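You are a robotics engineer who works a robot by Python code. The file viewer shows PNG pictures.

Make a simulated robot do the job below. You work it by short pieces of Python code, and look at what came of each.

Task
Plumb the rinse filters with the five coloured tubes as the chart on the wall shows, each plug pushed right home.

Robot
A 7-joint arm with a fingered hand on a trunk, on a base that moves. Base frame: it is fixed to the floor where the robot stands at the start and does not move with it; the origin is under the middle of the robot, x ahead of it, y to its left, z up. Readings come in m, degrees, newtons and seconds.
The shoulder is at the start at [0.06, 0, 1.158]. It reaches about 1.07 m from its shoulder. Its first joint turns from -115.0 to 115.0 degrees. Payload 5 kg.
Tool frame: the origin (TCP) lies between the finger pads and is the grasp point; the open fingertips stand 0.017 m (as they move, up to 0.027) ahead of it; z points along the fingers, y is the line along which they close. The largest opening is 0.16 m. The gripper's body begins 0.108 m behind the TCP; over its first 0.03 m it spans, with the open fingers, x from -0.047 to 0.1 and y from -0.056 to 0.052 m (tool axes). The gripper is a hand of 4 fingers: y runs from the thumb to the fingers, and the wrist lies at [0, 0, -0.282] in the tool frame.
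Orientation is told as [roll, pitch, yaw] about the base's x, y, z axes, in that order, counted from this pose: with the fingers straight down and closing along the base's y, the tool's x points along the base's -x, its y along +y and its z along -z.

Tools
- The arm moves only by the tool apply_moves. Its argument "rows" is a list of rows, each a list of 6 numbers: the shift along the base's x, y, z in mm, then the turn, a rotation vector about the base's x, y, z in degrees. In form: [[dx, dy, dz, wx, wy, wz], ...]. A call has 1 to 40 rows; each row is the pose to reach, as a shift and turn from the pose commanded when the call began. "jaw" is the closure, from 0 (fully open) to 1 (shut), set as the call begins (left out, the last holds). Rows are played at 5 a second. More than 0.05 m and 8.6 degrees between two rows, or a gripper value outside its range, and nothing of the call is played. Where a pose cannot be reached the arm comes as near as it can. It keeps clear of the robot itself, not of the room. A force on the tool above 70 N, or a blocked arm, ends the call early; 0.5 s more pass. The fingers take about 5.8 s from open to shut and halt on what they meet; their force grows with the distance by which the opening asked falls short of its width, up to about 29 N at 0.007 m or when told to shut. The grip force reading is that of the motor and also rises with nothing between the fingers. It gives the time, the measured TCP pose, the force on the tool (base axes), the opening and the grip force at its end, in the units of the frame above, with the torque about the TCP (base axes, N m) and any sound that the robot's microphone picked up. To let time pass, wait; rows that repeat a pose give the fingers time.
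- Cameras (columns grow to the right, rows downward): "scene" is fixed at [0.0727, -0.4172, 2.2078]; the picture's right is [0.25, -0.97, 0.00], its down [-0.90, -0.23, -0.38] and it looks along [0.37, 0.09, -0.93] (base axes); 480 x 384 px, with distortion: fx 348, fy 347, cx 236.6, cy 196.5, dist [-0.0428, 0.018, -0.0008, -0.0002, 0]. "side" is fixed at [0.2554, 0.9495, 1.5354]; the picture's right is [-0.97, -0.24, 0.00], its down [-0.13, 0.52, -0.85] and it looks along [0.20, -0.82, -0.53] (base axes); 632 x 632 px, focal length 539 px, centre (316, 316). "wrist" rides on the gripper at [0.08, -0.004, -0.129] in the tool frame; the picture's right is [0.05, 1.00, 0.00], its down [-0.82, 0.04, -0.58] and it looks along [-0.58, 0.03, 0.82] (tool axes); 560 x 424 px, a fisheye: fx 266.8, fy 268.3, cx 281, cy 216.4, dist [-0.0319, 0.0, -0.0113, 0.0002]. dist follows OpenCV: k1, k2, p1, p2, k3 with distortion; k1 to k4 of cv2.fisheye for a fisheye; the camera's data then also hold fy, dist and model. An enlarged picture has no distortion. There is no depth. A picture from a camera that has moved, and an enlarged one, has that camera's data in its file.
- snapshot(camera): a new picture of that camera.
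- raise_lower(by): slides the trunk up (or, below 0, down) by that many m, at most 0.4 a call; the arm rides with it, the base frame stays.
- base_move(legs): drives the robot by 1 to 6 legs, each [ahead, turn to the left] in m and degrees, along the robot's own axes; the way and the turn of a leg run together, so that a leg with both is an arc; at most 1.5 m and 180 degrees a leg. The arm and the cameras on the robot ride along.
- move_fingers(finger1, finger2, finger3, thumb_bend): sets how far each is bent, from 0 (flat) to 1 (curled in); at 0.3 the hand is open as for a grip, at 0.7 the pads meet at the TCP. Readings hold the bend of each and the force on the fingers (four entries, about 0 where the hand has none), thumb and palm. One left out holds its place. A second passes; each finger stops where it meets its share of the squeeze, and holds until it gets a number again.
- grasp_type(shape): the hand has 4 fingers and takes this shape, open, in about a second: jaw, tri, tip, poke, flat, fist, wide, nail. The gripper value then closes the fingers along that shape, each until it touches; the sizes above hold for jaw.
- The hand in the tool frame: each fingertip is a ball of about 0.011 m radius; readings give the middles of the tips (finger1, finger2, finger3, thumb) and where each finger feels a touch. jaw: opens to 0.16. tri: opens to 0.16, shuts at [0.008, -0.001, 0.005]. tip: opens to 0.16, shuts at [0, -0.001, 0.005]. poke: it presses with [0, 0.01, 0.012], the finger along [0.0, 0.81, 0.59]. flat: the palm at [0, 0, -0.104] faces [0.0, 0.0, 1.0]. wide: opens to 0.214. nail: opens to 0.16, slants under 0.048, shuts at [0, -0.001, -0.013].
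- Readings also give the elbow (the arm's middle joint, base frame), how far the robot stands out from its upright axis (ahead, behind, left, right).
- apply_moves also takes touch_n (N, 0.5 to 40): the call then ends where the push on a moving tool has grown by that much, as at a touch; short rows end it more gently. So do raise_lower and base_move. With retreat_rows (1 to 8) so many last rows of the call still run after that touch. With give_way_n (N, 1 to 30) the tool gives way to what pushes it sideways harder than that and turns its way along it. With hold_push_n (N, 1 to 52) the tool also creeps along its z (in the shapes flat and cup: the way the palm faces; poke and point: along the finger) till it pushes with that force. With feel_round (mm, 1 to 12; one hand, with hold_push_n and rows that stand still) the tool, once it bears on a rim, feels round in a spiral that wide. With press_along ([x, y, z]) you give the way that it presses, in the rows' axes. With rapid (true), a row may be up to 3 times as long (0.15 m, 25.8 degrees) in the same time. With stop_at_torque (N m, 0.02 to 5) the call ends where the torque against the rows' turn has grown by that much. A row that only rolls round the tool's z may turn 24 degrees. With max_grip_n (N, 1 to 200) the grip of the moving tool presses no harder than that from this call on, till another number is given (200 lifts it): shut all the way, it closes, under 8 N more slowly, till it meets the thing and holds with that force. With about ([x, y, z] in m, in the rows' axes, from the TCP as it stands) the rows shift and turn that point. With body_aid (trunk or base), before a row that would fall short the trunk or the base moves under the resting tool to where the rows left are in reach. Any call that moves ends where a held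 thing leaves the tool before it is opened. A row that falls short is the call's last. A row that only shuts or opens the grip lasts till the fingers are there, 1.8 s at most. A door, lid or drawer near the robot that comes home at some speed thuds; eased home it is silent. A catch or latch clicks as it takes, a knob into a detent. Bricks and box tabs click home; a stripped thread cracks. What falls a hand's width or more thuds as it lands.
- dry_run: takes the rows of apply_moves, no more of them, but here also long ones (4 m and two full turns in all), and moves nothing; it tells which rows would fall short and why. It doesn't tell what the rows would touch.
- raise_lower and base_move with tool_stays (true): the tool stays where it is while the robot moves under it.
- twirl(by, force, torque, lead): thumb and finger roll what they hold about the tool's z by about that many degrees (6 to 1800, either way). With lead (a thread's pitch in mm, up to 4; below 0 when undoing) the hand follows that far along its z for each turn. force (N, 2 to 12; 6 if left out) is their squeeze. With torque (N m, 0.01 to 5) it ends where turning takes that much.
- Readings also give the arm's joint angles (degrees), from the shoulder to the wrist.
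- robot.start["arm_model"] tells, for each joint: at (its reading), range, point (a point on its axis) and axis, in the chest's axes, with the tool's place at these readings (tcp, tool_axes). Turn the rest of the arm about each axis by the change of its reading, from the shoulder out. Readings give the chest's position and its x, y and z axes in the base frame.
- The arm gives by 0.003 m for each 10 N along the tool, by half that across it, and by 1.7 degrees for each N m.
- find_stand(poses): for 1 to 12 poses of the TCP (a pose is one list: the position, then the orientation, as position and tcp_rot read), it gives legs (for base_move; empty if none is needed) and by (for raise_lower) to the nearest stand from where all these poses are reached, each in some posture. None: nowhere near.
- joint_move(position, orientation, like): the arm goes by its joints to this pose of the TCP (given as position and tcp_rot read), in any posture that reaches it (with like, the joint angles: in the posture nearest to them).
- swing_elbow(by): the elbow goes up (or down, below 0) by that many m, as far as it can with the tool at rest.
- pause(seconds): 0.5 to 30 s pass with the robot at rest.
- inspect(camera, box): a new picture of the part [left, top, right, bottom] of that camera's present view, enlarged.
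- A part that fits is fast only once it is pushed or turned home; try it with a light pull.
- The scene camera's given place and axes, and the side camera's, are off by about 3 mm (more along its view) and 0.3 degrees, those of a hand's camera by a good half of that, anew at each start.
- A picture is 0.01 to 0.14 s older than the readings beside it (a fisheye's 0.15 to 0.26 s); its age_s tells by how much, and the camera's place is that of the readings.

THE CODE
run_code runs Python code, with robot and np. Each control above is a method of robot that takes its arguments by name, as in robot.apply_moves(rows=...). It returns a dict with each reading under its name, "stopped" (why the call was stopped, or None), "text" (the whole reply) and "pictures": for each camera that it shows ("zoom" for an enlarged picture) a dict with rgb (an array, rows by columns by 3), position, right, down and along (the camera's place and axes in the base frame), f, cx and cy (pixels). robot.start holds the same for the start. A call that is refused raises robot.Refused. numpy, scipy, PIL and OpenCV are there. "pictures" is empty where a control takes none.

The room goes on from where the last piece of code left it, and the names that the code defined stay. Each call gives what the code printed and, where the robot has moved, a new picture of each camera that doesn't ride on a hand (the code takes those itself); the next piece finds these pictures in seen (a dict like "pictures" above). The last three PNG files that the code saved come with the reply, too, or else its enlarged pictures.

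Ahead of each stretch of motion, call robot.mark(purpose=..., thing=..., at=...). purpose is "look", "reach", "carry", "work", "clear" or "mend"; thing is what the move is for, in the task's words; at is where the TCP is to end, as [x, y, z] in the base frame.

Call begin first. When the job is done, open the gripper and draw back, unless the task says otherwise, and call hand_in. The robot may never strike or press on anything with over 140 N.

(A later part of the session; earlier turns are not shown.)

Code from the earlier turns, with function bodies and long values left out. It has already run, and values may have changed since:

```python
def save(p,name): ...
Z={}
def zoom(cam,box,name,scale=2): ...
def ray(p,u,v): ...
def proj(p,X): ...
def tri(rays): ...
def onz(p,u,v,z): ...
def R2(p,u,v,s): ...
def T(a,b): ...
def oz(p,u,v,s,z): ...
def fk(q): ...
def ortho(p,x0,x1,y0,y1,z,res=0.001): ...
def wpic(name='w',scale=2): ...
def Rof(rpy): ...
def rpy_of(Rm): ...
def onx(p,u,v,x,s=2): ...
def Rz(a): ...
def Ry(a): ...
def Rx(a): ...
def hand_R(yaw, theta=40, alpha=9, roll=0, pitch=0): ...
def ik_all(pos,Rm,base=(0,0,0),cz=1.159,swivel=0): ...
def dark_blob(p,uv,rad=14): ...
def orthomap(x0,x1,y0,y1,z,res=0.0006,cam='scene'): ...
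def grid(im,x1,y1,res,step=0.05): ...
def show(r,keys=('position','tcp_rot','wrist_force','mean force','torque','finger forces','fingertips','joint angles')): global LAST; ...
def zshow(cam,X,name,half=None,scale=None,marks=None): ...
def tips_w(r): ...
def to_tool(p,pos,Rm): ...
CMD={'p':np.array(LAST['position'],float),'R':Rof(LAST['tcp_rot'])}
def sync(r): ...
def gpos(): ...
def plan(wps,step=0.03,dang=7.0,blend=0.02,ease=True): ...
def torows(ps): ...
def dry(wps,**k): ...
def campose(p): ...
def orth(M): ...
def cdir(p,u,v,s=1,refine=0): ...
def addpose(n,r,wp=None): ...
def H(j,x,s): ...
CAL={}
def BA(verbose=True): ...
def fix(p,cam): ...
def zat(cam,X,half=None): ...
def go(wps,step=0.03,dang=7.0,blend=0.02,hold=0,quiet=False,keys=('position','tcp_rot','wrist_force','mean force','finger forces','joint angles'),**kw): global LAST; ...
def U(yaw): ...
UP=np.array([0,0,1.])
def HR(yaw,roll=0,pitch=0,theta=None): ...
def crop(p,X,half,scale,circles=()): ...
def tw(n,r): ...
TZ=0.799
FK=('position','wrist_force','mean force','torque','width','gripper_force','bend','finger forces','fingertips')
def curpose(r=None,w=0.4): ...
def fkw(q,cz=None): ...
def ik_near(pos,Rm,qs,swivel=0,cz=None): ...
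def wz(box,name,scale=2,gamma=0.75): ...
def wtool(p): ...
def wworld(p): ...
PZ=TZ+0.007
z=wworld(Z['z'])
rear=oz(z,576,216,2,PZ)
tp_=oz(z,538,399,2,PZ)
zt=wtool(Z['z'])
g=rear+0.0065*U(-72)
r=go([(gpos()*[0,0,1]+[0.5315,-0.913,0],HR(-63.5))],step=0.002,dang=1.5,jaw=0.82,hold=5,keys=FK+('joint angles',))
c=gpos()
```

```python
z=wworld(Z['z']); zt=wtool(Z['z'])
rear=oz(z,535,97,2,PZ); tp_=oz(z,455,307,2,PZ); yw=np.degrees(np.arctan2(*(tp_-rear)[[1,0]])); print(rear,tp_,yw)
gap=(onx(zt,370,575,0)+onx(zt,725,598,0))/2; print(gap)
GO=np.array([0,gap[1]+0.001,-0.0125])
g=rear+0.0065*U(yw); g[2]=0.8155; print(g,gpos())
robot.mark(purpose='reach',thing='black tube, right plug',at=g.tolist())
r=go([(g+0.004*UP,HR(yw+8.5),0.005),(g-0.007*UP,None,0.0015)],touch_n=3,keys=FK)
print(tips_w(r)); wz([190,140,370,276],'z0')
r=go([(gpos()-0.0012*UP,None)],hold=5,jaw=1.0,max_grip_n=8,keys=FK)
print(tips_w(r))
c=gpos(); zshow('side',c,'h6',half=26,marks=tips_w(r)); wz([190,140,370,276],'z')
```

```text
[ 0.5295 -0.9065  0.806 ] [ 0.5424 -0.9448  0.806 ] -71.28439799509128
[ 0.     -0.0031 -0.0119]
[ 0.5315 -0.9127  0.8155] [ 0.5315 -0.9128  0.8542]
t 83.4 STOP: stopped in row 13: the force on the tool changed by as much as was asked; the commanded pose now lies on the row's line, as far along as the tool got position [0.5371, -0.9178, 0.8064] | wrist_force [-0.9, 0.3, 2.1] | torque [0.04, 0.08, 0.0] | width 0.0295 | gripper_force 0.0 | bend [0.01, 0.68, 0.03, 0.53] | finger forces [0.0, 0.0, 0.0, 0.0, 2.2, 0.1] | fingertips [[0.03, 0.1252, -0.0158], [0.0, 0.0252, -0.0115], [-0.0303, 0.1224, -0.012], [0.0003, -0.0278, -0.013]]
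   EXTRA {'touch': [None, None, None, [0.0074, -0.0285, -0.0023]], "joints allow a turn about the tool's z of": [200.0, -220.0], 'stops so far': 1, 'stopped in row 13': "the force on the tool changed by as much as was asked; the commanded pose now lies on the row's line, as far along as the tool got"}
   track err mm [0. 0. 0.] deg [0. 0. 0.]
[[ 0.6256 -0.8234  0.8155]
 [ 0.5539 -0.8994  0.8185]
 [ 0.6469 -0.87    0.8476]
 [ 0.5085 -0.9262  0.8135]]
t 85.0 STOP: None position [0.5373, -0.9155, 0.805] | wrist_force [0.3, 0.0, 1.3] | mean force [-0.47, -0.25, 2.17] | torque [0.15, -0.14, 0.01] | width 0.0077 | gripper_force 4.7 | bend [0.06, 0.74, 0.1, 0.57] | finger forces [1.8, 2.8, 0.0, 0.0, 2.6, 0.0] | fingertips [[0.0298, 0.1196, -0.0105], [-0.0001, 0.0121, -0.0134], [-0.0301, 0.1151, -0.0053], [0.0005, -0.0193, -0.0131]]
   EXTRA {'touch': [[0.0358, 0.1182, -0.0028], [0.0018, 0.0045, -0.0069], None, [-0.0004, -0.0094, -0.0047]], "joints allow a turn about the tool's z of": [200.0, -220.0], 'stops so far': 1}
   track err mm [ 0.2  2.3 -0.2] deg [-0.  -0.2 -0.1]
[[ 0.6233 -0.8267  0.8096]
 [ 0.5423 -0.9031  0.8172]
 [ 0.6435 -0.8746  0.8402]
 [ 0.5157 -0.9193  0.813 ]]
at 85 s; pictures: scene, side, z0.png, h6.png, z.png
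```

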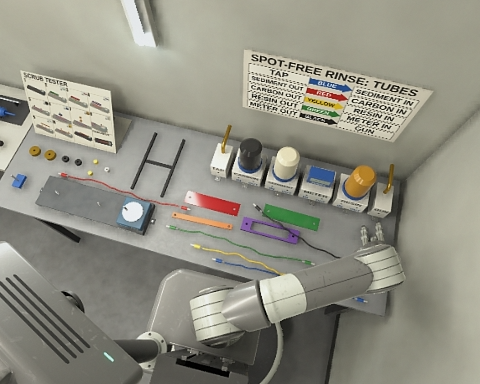

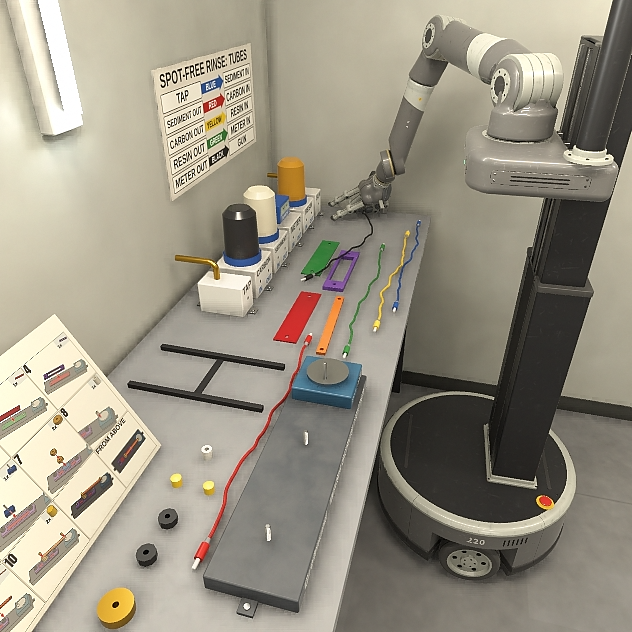

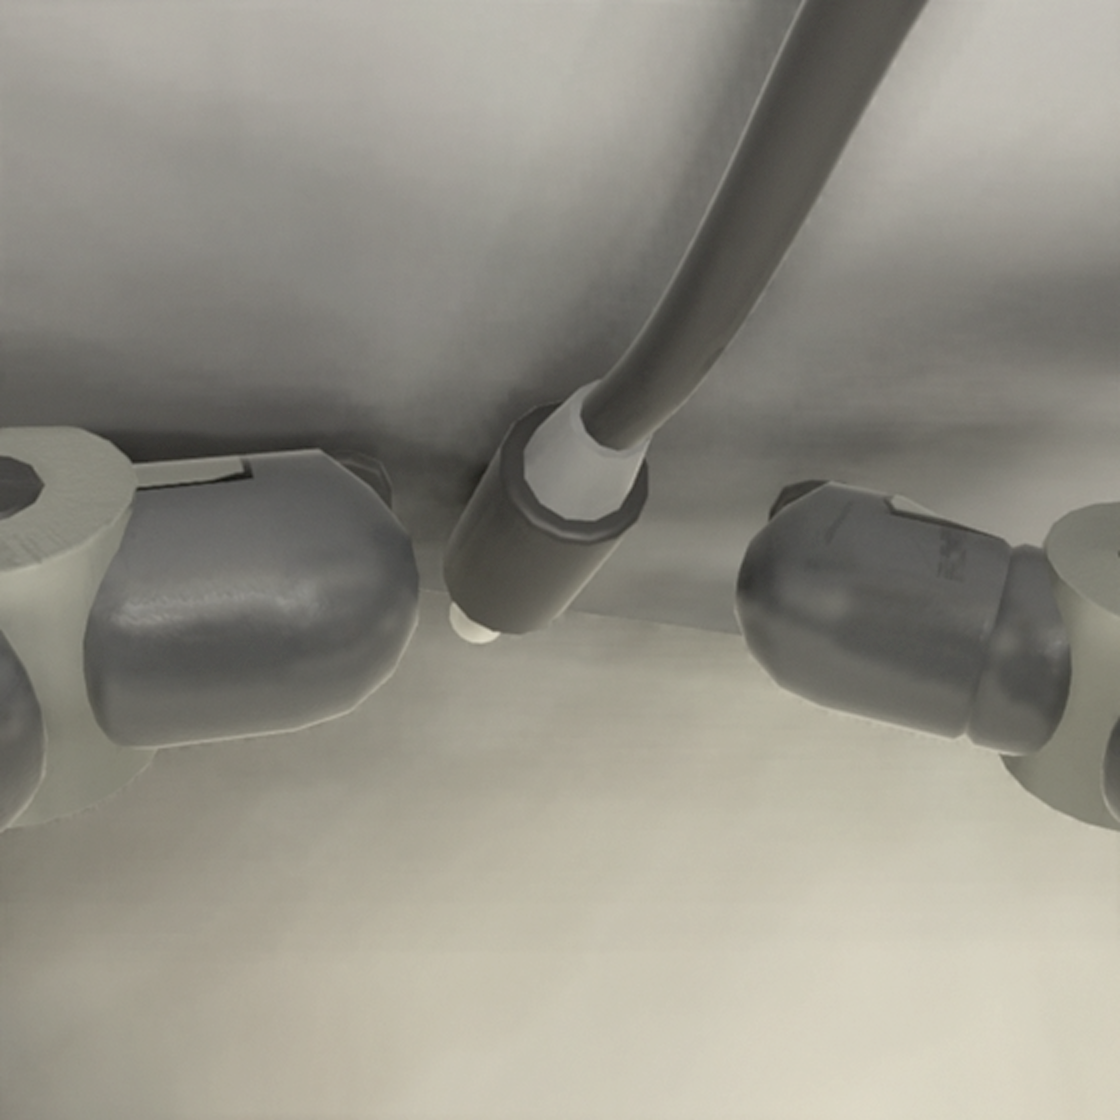

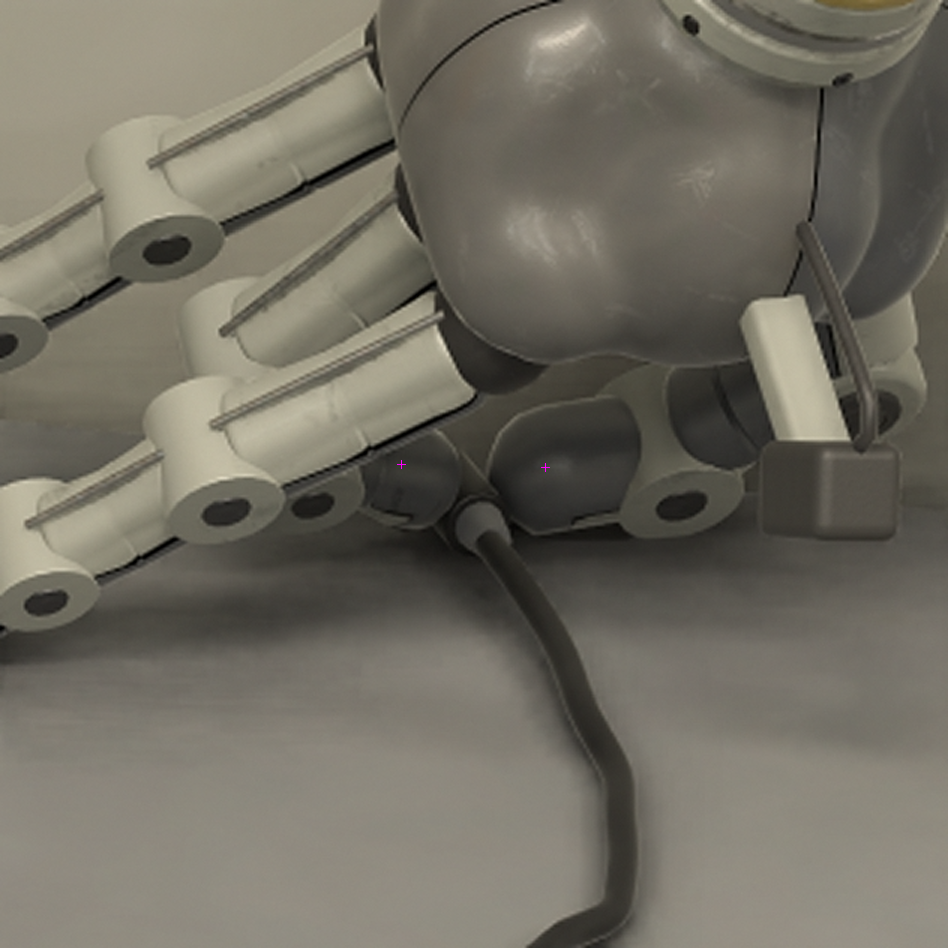

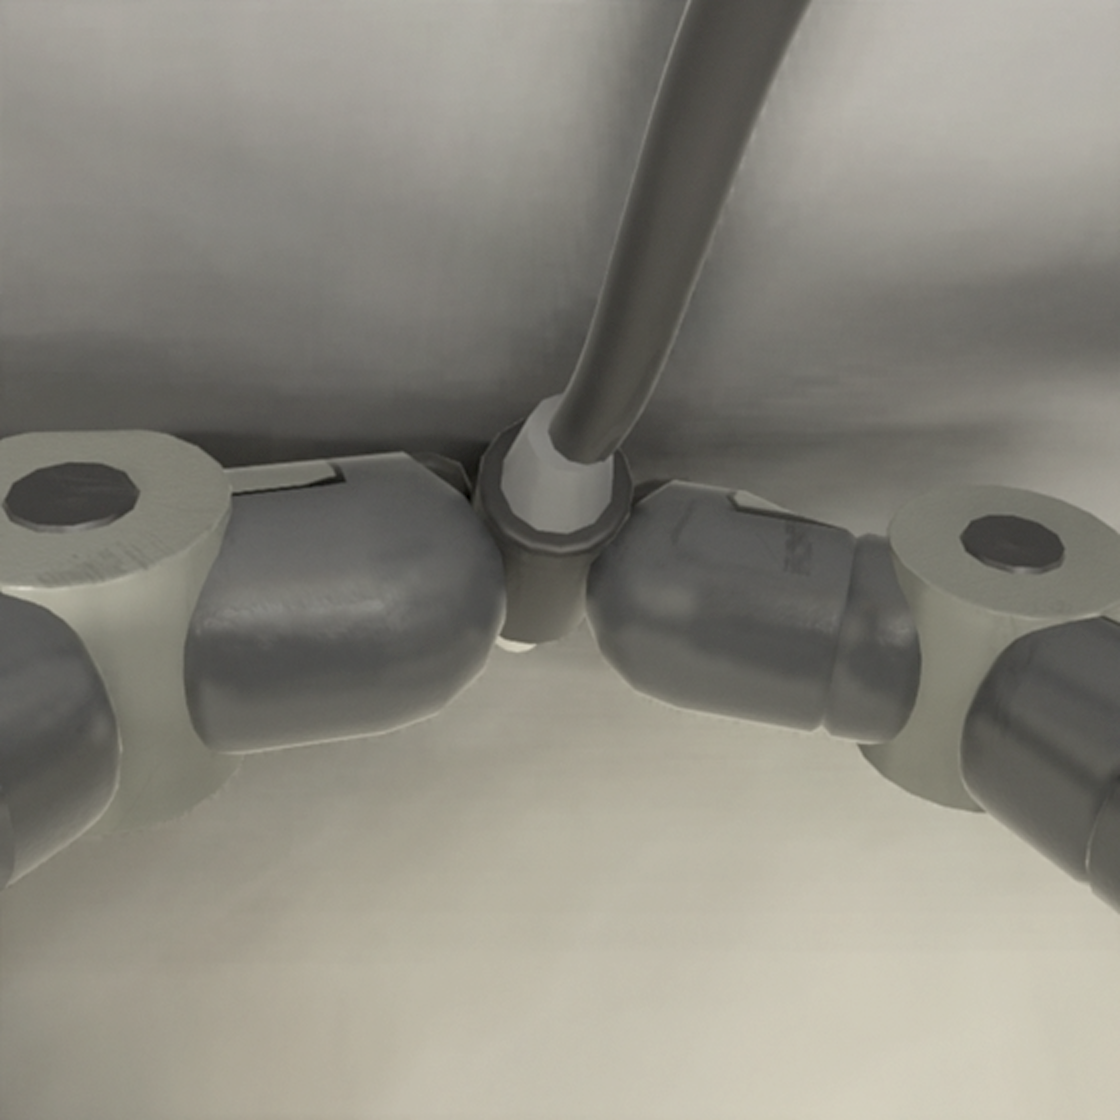

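```python
robot.mark(purpose='carry',thing='black tube, right plug',at=[0.67,-0.872,0.84])
r=go([(gpos(),None)],hold=4,jaw=1.0,max_grip_n=200,keys=FK)
wz([190,140,370,276],'z0')
r=go([(gpos()+0.008*UP,None)],step=0.004,hold=3,keys=FK)
c=gpos(); zshow('side',c,'h6',half=26,marks=tips_w(r)); wz([190,140,370,276],'z')
```

```text
t 86.2 STOP: None position [0.5388, -0.9164, 0.8069] | wrist_force [0.8, 1.9, 3.7] | mean force [0.32, 1.58, 3.67] | torque [0.38, -0.34, 0.08] | width 0.0037 | gripper_force 29.2 | bend [0.09, 0.74, 0.2, 0.58] | finger forces [4.3, 23.6, 0.1, 0.0, 23.5, 0.1] | fingertips [[0.0302, 0.1146, -0.0054], [-0.0007, 0.0115, -0.0113], [-0.03, 0.1022, 0.0009], [-0.0006, -0.0188, -0.0135]]
   EXTRA {'touch': [[0.0348, 0.1147, 0.0], [0.001, 0.0032, -0.0034], None, [0.0002, -0.0101, -0.0017]], "joints allow a turn about the tool's z of": [200.0, -220.0], 'stops so far': 1}
   track err mm [1.7 1.4 1.7] deg [ 0.5 -0.8  0. ]
t 87.7 STOP: None position [0.5374, -0.918, 0.8124] | wrist_force [-0.5, 0.2, 0.3] | mean force [0.04, 0.17, 0.64] | torque [0.07, -0.06, -0.01] | width 0.0037 | gripper_force 28.3 | bend [0.14, 0.74, 0.27, 0.58] | finger forces [0.8, 23.5, 0.0, 0.1, 23.2, 0.0] | fingertips [[0.0305, 0.11, -0.0031], [-0.0007, 0.0115, -0.0113], [-0.0298, 0.0951, 0.0039], [-0.0006, -0.0188, -0.0135]]
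   EXTRA {'touch': [[0.0357, 0.1089, 0.0046], [0.001, 0.0033, -0.0034], None, [-0.0003, -0.0102, -0.0026]], "joints allow a turn about the tool's z of": [200.0, -220.0], 'stops so far': 1}
   track err mm [ 0.3 -0.2 -0.8] deg [-0.  -0.2 -0.2]
at 88 s; pictures: scene, side, z0.png, h6.png, z.png
```

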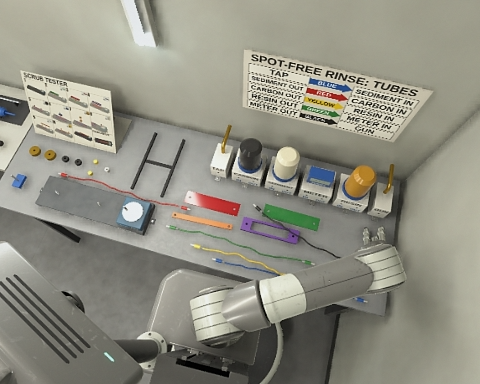

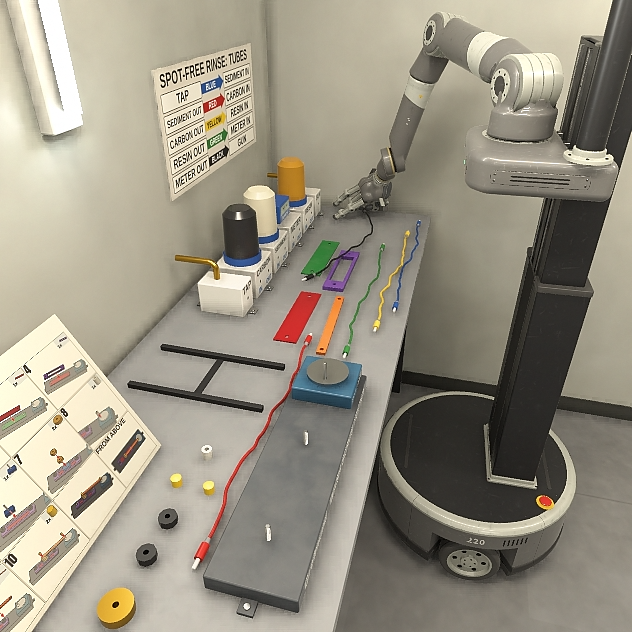

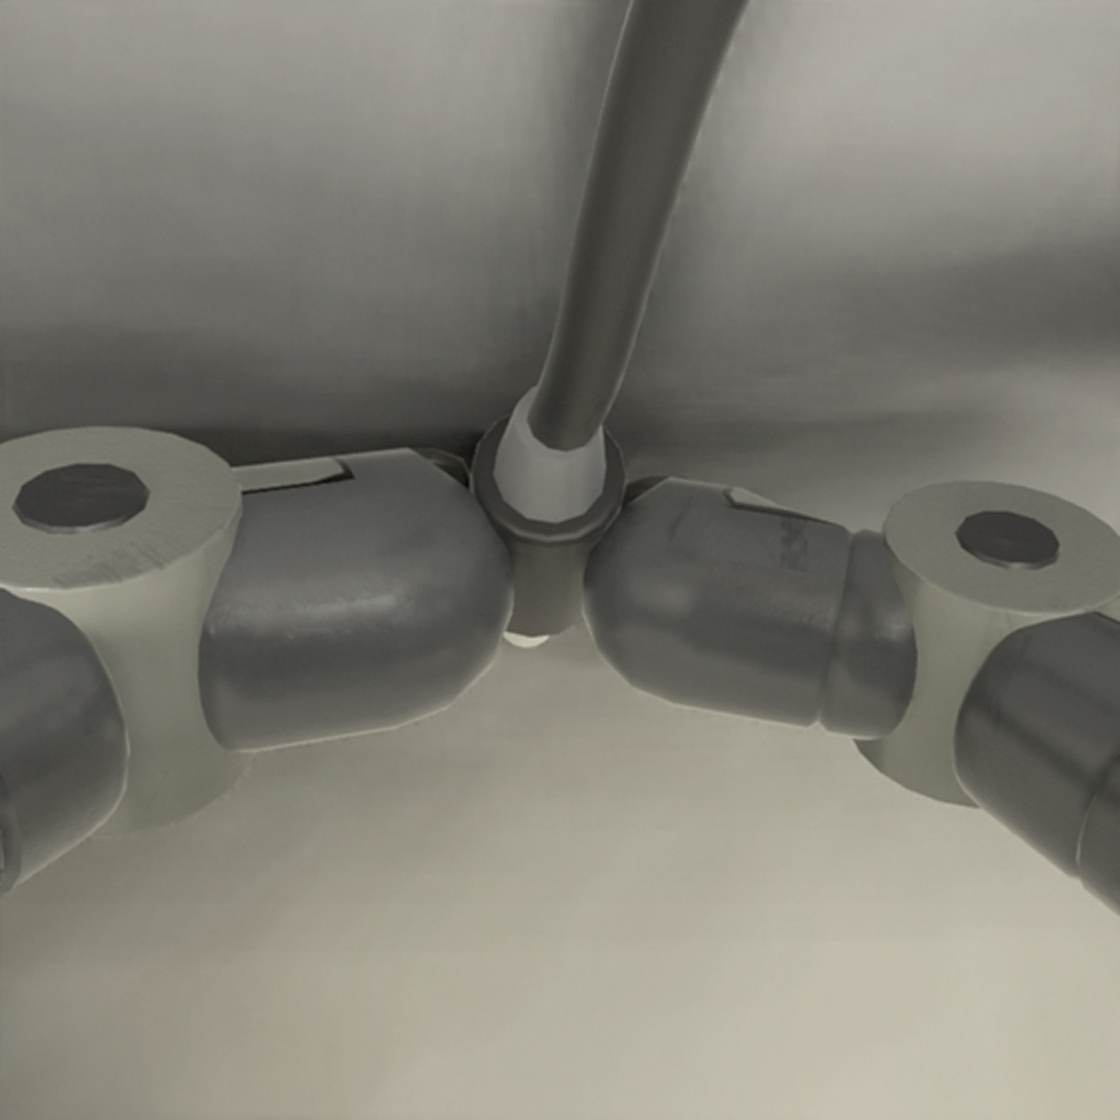

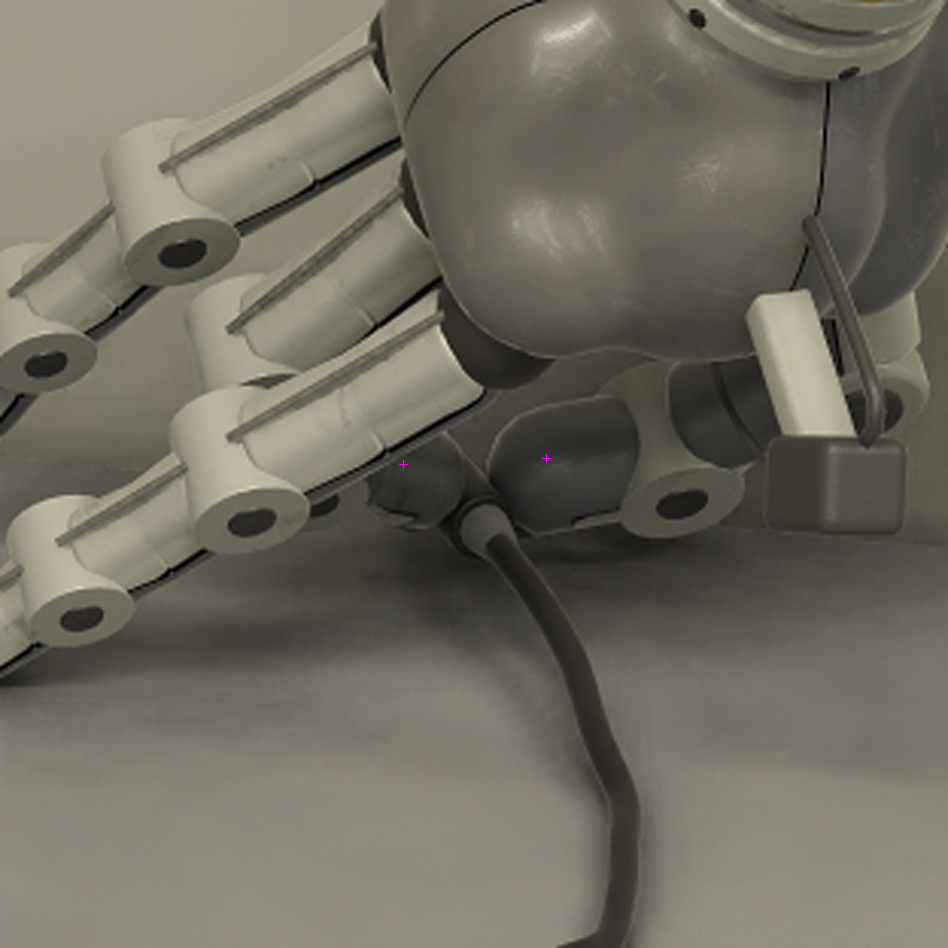

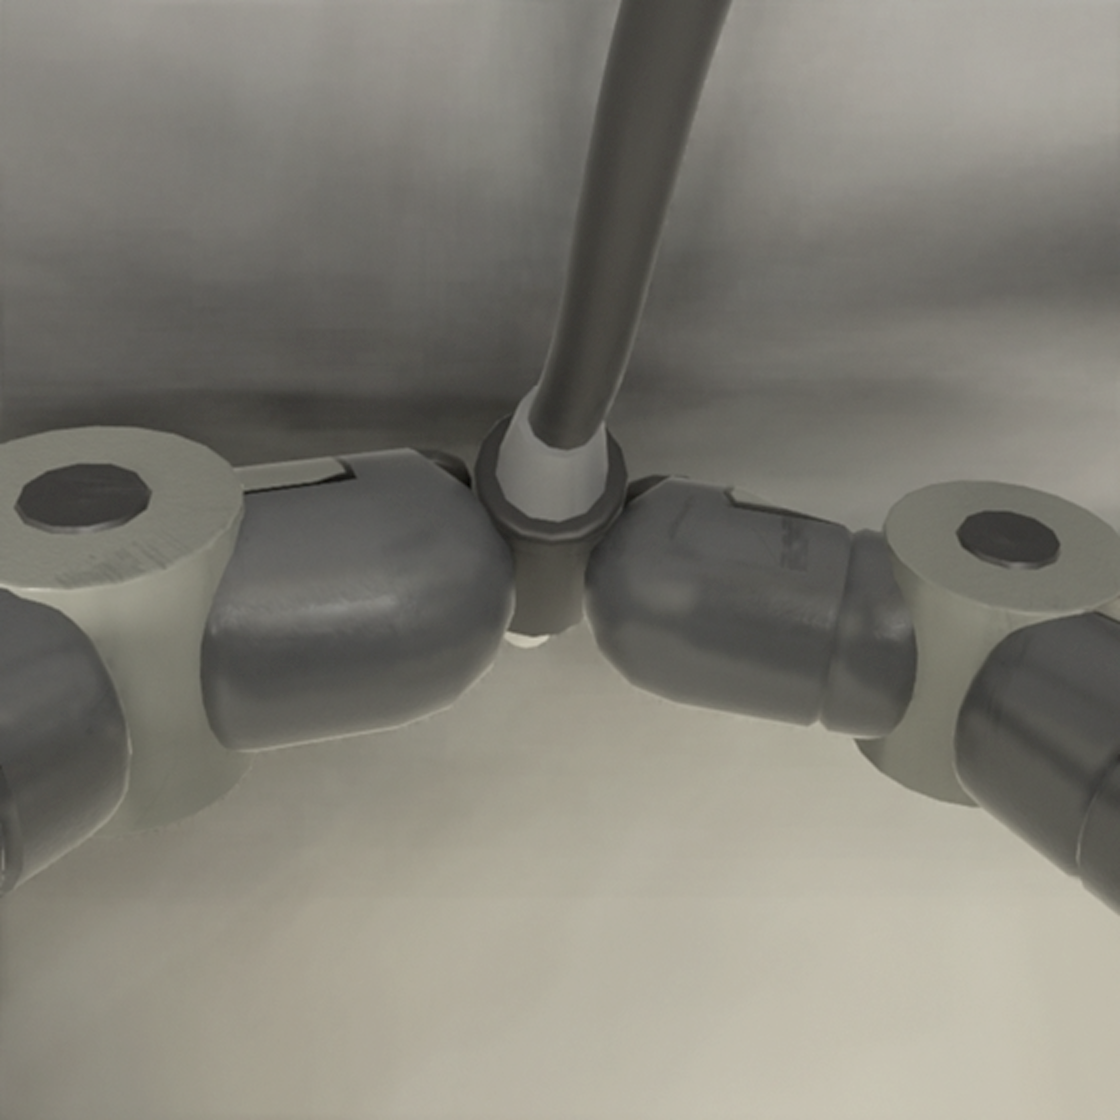

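```python
r=robot.move_fingers(finger1=0.0,finger3=0.6); show(r,FK)
r=robot.pause(seconds=0.6); show(r,FK)
wz([190,140,370,276],'z')
```

```text
t 88.7 STOP: None position [0.5374, -0.918, 0.8121] | wrist_force [-0.4, -0.1, 0.3] | mean force [0.17, -0.07, 0.29] | torque [-0.02, -0.01, -0.03] | width 0.1278 | gripper_force 22.9 | bend [0.03, 0.74, 0.45, 0.58] | finger forces [0.0, 23.4, 0.1, 0.1, 23.2, 0.1] | fingertips [[0.0305, 0.1219, -0.0114], [-0.0007, 0.0115, -0.0113], [-0.0297, 0.0568, 0.0139], [-0.0006, -0.0188, -0.0135]]
   EXTRA {'touch': [None, [0.0009, 0.0038, -0.0029], None, [-0.0004, -0.0103, -0.0027]], 'stops so far': 1}
t 89.3 STOP: None position [0.5374, -0.9181, 0.8121] | wrist_force [-0.4, 0.4, -0.6] | mean force [0.0, -0.15, 0.09] | torque [-0.03, -0.04, -0.01] | width 0.1278 | gripper_force 23.2 | bend [0.03, 0.74, 0.48, 0.58] | finger forces [0.1, 23.5, 0.0, 0.0, 23.2, 0.1] | fingertips [[0.0294, 0.1212, -0.0121], [-0.0007, 0.0115, -0.0113], [-0.0305, 0.0513, 0.0141], [-0.0006, -0.0188, -0.0135]]
   EXTRA {'touch': [None, [0.0012, 0.0043, -0.0021], None, [-0.0001, -0.0103, -0.0024]], 'stops so far': 1}
at 89 s; pictures: scene, side, z.png
```

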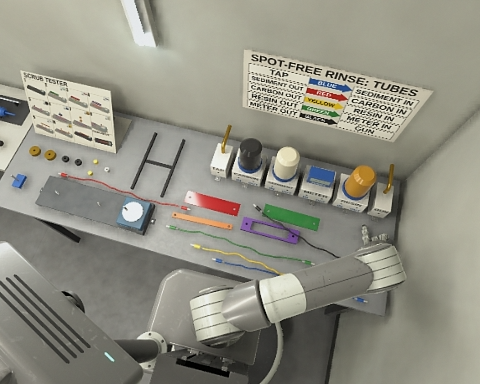

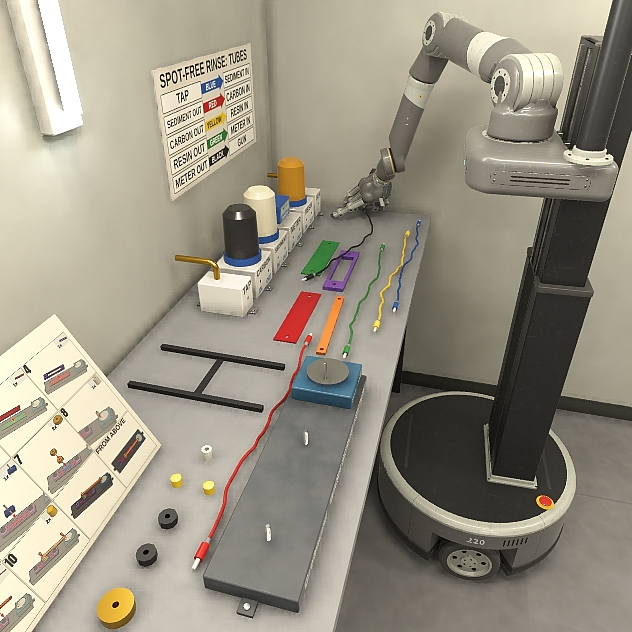

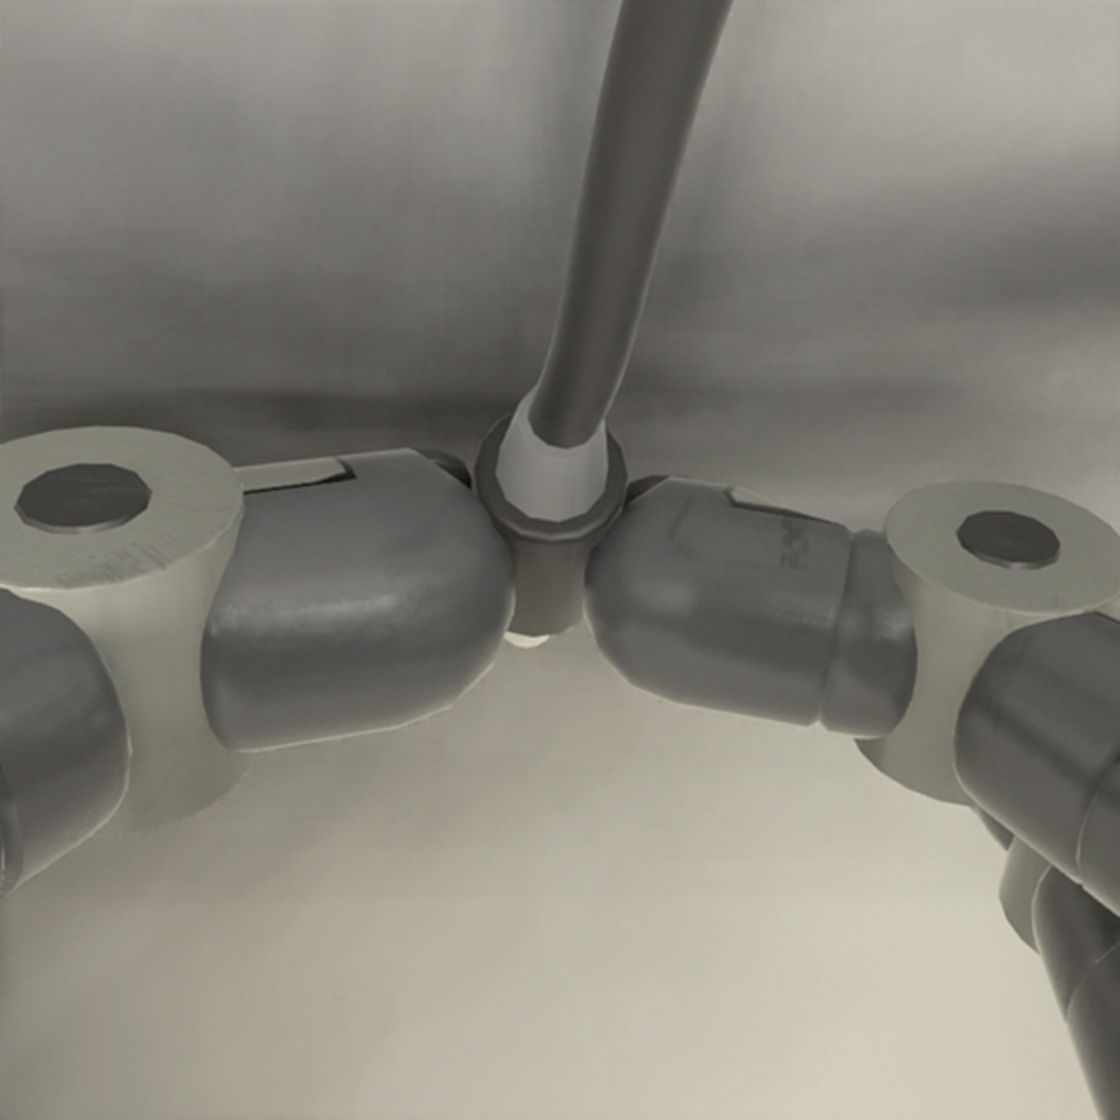

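```python
FK2=('wrist_force','bend','finger forces','fingertips')
r=robot.move_fingers(finger3=1.0); show(r,FK2)
r=go([(gpos()+[0.006,0.008,0.02],HR(-62,0,6))],step=0.005,keys=FK2+('joint angles','elbow'))
wz([190,140,370,276],'z'); p=wpic('w')
```

```text
t 90.5 STOP: None wrist_force [-0.1, 0.0, 0.4] | bend [0.03, 0.74, 0.72, 0.57] | finger forces [0.1, 21.8, 0.1, 0.0, 20.4, 0.0] | fingertips [[0.0294, 0.1212, -0.0121], [-0.0006, 0.0113, -0.0109], [-0.0297, 0.0041, 0.004], [0.0005, -0.0127, -0.017]]
   EXTRA {'touch': [None, [0.0023, 0.0038, -0.0021], None, [0.0006, -0.0082, -0.0056]], 'stops so far': 1}
t 92.1 STOP: None wrist_force [0.3, 0.0, -0.1] | bend [0.03, 0.74, 0.74, 0.57] | finger forces [0.0, 21.5, 0.0, 0.0, 20.4, 0.0] | fingertips [[0.0294, 0.1212, -0.0121], [-0.0001, 0.0101, -0.0112], [-0.03, -0.0016, 0.0021], [0.0005, -0.0127, -0.017]] | joint angles [62.8, 73.4, 10.5, 94.7, 12.2, -34.7, -88.4] | elbow [0.3026, -0.691, 1.4094]
   EXTRA {'touch': [None, [0.002, 0.0029, -0.0033], None, [0.0007, -0.0093, -0.0063]], "joints allow a turn about the tool's z of": [180.0, -210.0], 'stops so far': 1}
   track err mm [ 0.7  1.2 -0.5] deg [-0.1  0.1  0.2]
at 92 s; pictures: scene, side, z.png, w.png
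```

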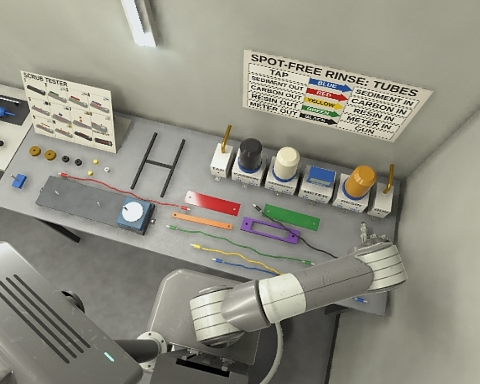

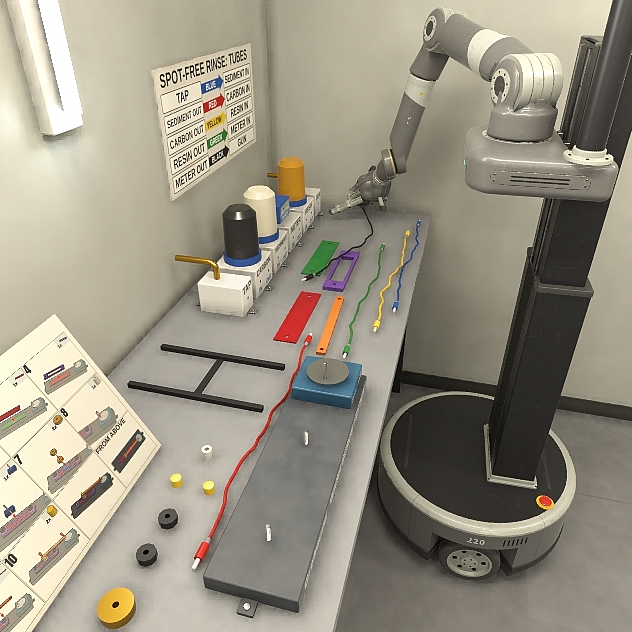

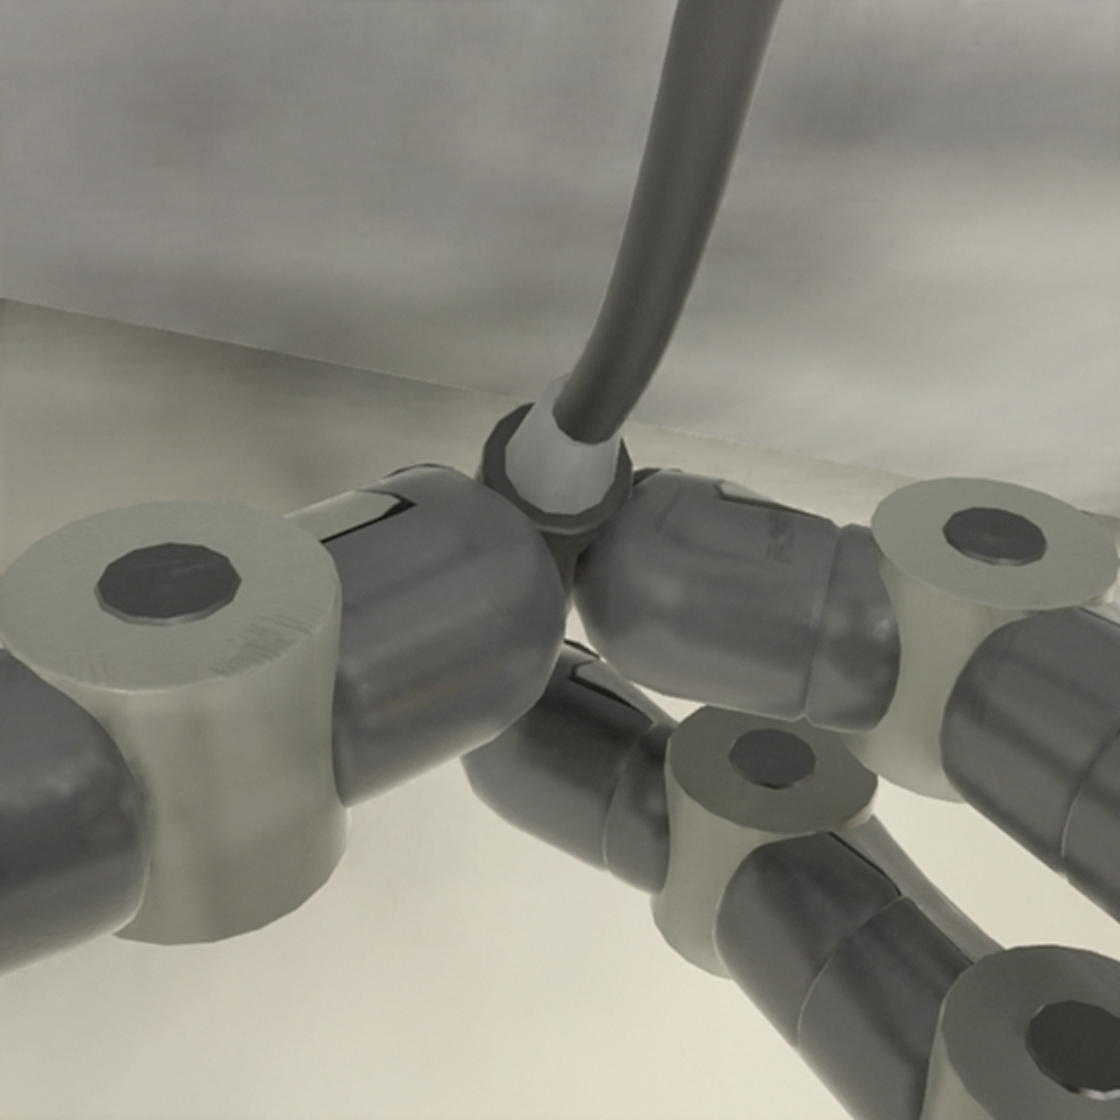

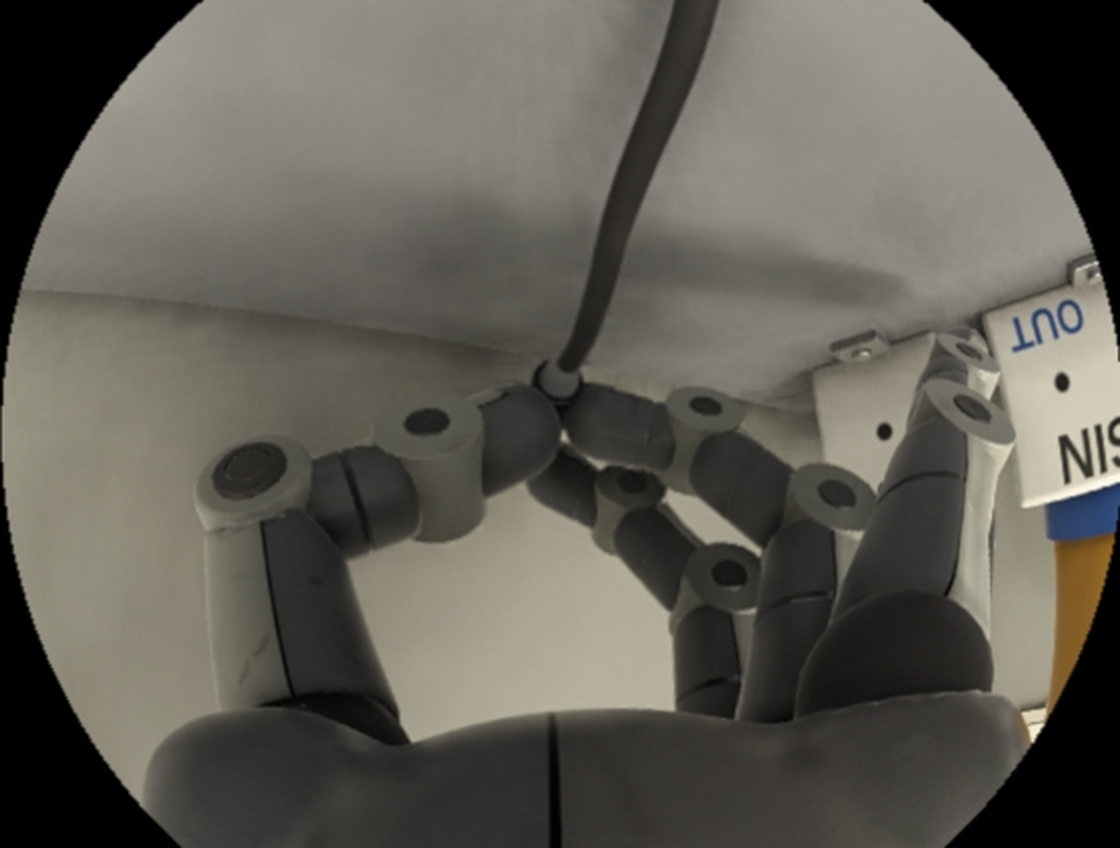

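```python
r=robot.pause(seconds=1.0); print(r['text']); LAST=r
wz([190,140,370,276],'z'); c=gpos(); zshow('side',c,'h6',half=30,marks=tips_w(r))
```

```text
clock: 93.1
position: [0.544, -0.9096, 0.8334]
tcp_rot: [8.1, -42.1, -61.8]
wrist_force: [0.6, 0.4, -0.1]
mean force: [0.12, -0.24, -0.21]
torque: [-0.01, 0.01, -0.04]
width: 0.1232
gripper_force: 21.2
shape: fingers
bend: [0.03, 0.74, 0.74, 0.57]
finger forces: [0.0, 21.5, 0.0, 0.0, 20.4, 0.0]
fingertips: [[0.0294, 0.1212, -0.0121], [-0.0001, 0.0101, -0.0112], [-0.03, -0.0016, 0.0021], [0.0005, -0.0127, -0.017]]
touch: [-, [0.0015, 0.0029, -0.0034], -, [0.0012, -0.0091, -0.0061]]
joint angles: [62.8, 73.5, 10.5, 94.7, 12.2, -34.7, -88.4]
elbow: [0.3004, -0.6936, 1.4108]
trunk travel left (down, up): [-0.947, 0.043]
robot x, y, heading: [0.0552, -0.363, 0.8]
stands out: [0.581, 0.302, 0.345, 0.595]
chest position: [0.0553, -0.3623, 1.3391]
chest axes: [[0.9998, 0.0204, -0.0001], [-0.0204, 0.9998, 0.0002], [0.0001, -0.0002, 1.0]]
stops so far: 1
at 93 s; pictures: scene, side, z.png, h6.png
```

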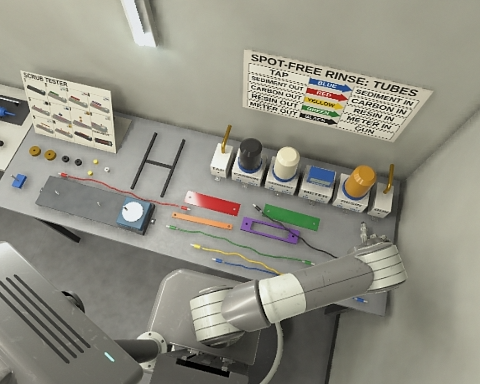

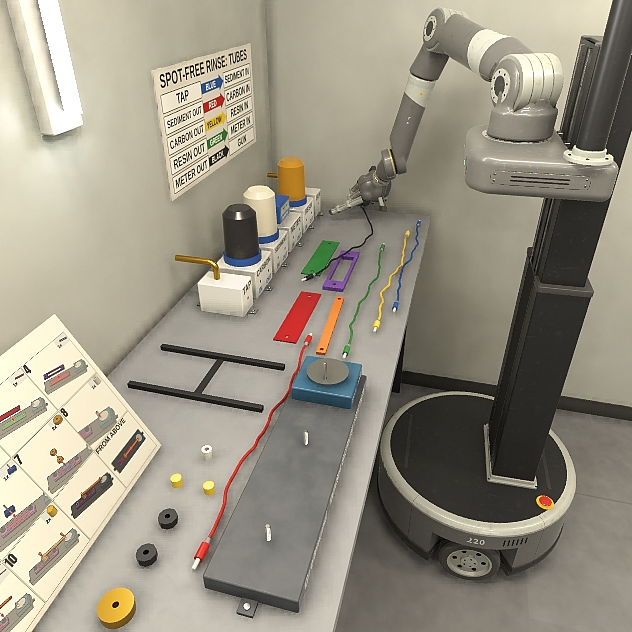

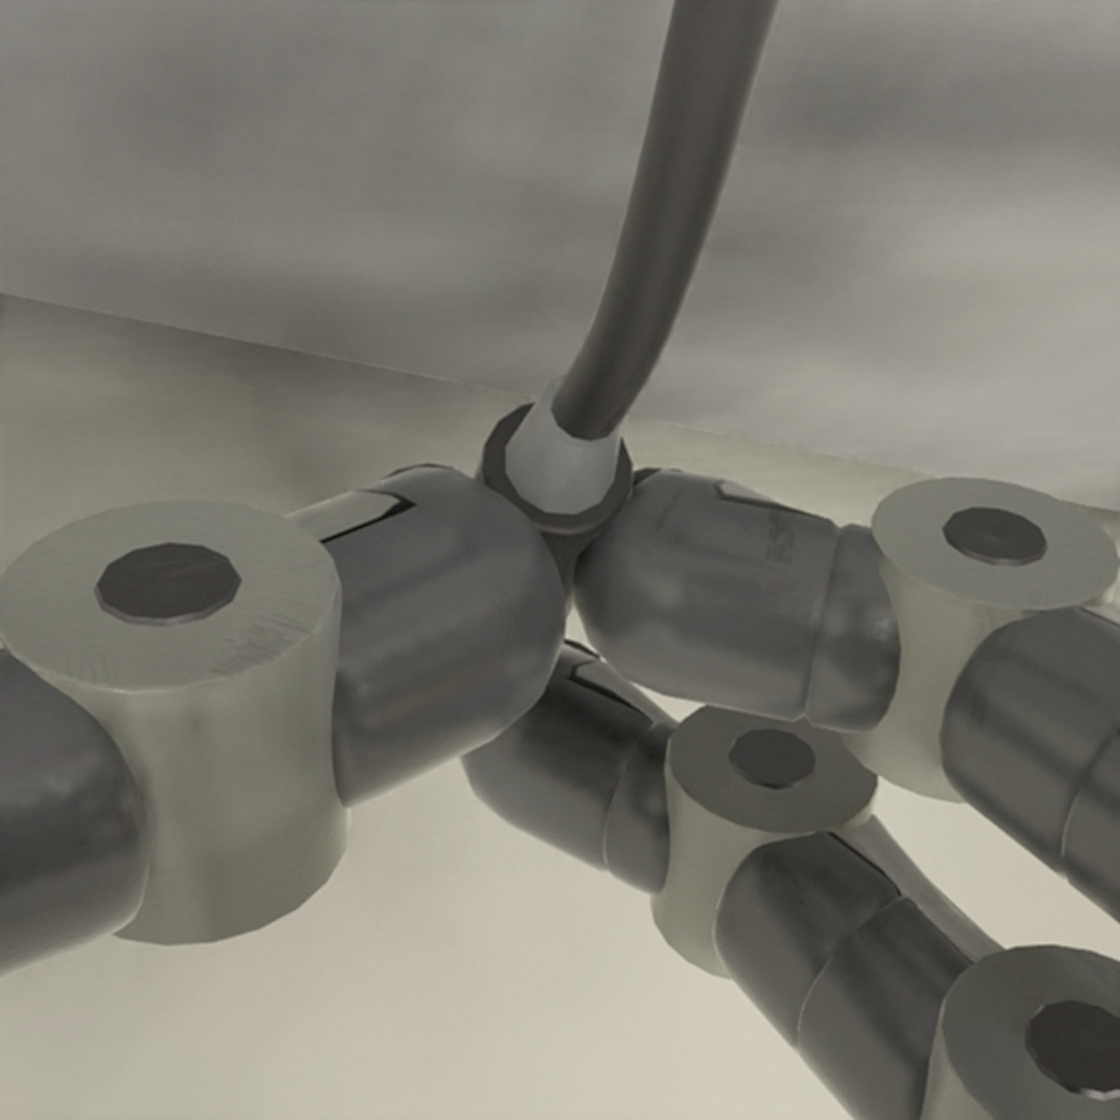

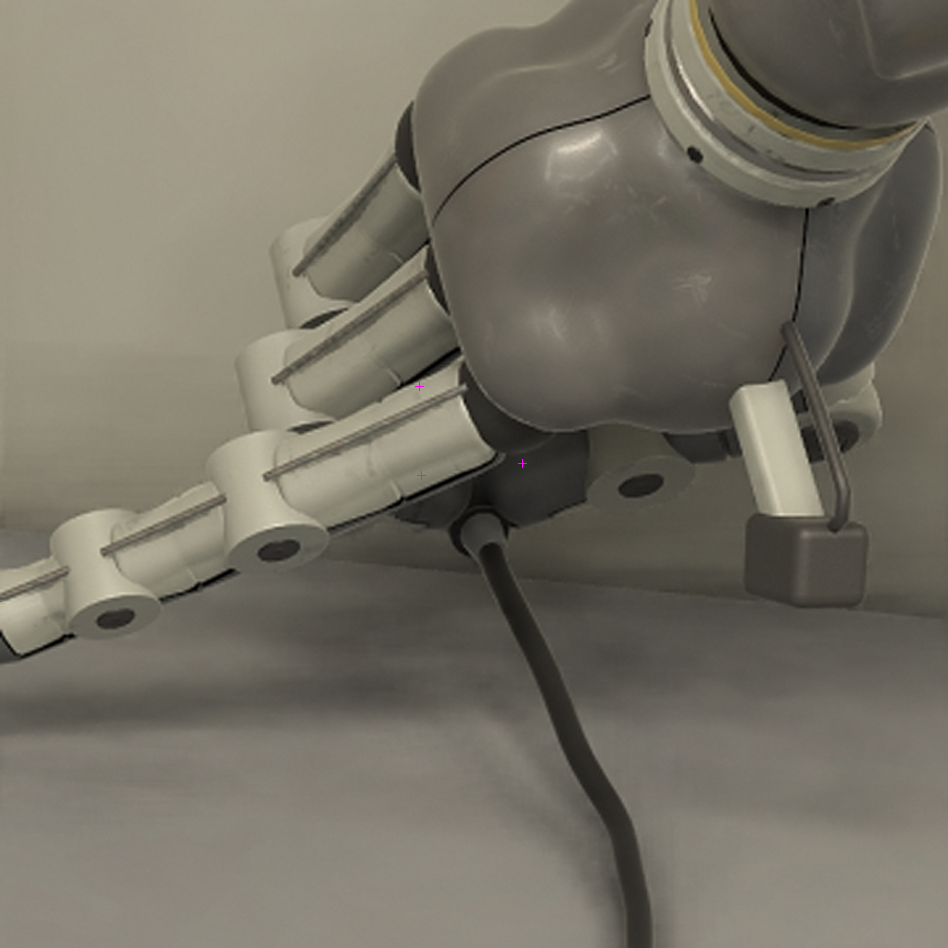

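```python
r=robot.move_fingers(finger3=1.0); show(r,FK2)
if min(r['finger forces'][1],r['finger forces'][4])>3:
    r=go([([0.565,-0.875,0.85],HR(-32,-3,14))],step=0.01,dang=6,keys=FK2+('joint angles','elbow'))
wz([190,140,370,276],'z'); p=wpic('w'); c=gpos(); zshow('side',c,'h6',half=30,marks=tips_w(r))
```

```text
t 94.1 STOP: None wrist_force [0.0, 0.1, 0.3] | bend [0.03, 0.74, 0.84, 0.57] | finger forces [0.0, 21.3, 0.0, 0.0, 20.2, 0.0] | fingertips [[0.0301, 0.1222, -0.012], [-0.0001, 0.0101, -0.0112], [-0.0305, -0.0211, -0.0136], [0.0003, -0.0144, -0.0174]]
   EXTRA {'touch': [None, [0.0021, 0.0037, -0.0034], None, [0.001, -0.0096, -0.0056]], 'stops so far': 1}
t 95.8 STOP: None wrist_force [1.0, 0.5, -0.3] | bend [0.03, 0.74, 0.85, 0.57] | finger forces [0.0, 21.3, 0.0, 0.0, 20.2, 0.1] | fingertips [[0.0301, 0.1222, -0.012], [-0.0001, 0.0101, -0.0112], [-0.0308, -0.0217, -0.0151], [0.0003, -0.0144, -0.0174]] | joint angles [75.1, 77.6, 18.2, 93.6, -29.0, -36.3, -88.7] | elbow [0.2325, -0.7293, 1.384]
   EXTRA {'touch': [None, [0.002, 0.0032, -0.0032], None, [0.0009, -0.0094, -0.0051]], "joints allow a turn about the tool's z of": [200.0, -180.0], 'stops so far': 1}
   track err mm [-1.   1.7 -0.7] deg [-0.2  0.   0.1]
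at 96 s; pictures: scene, side, z.png, w.png, h6.png
```

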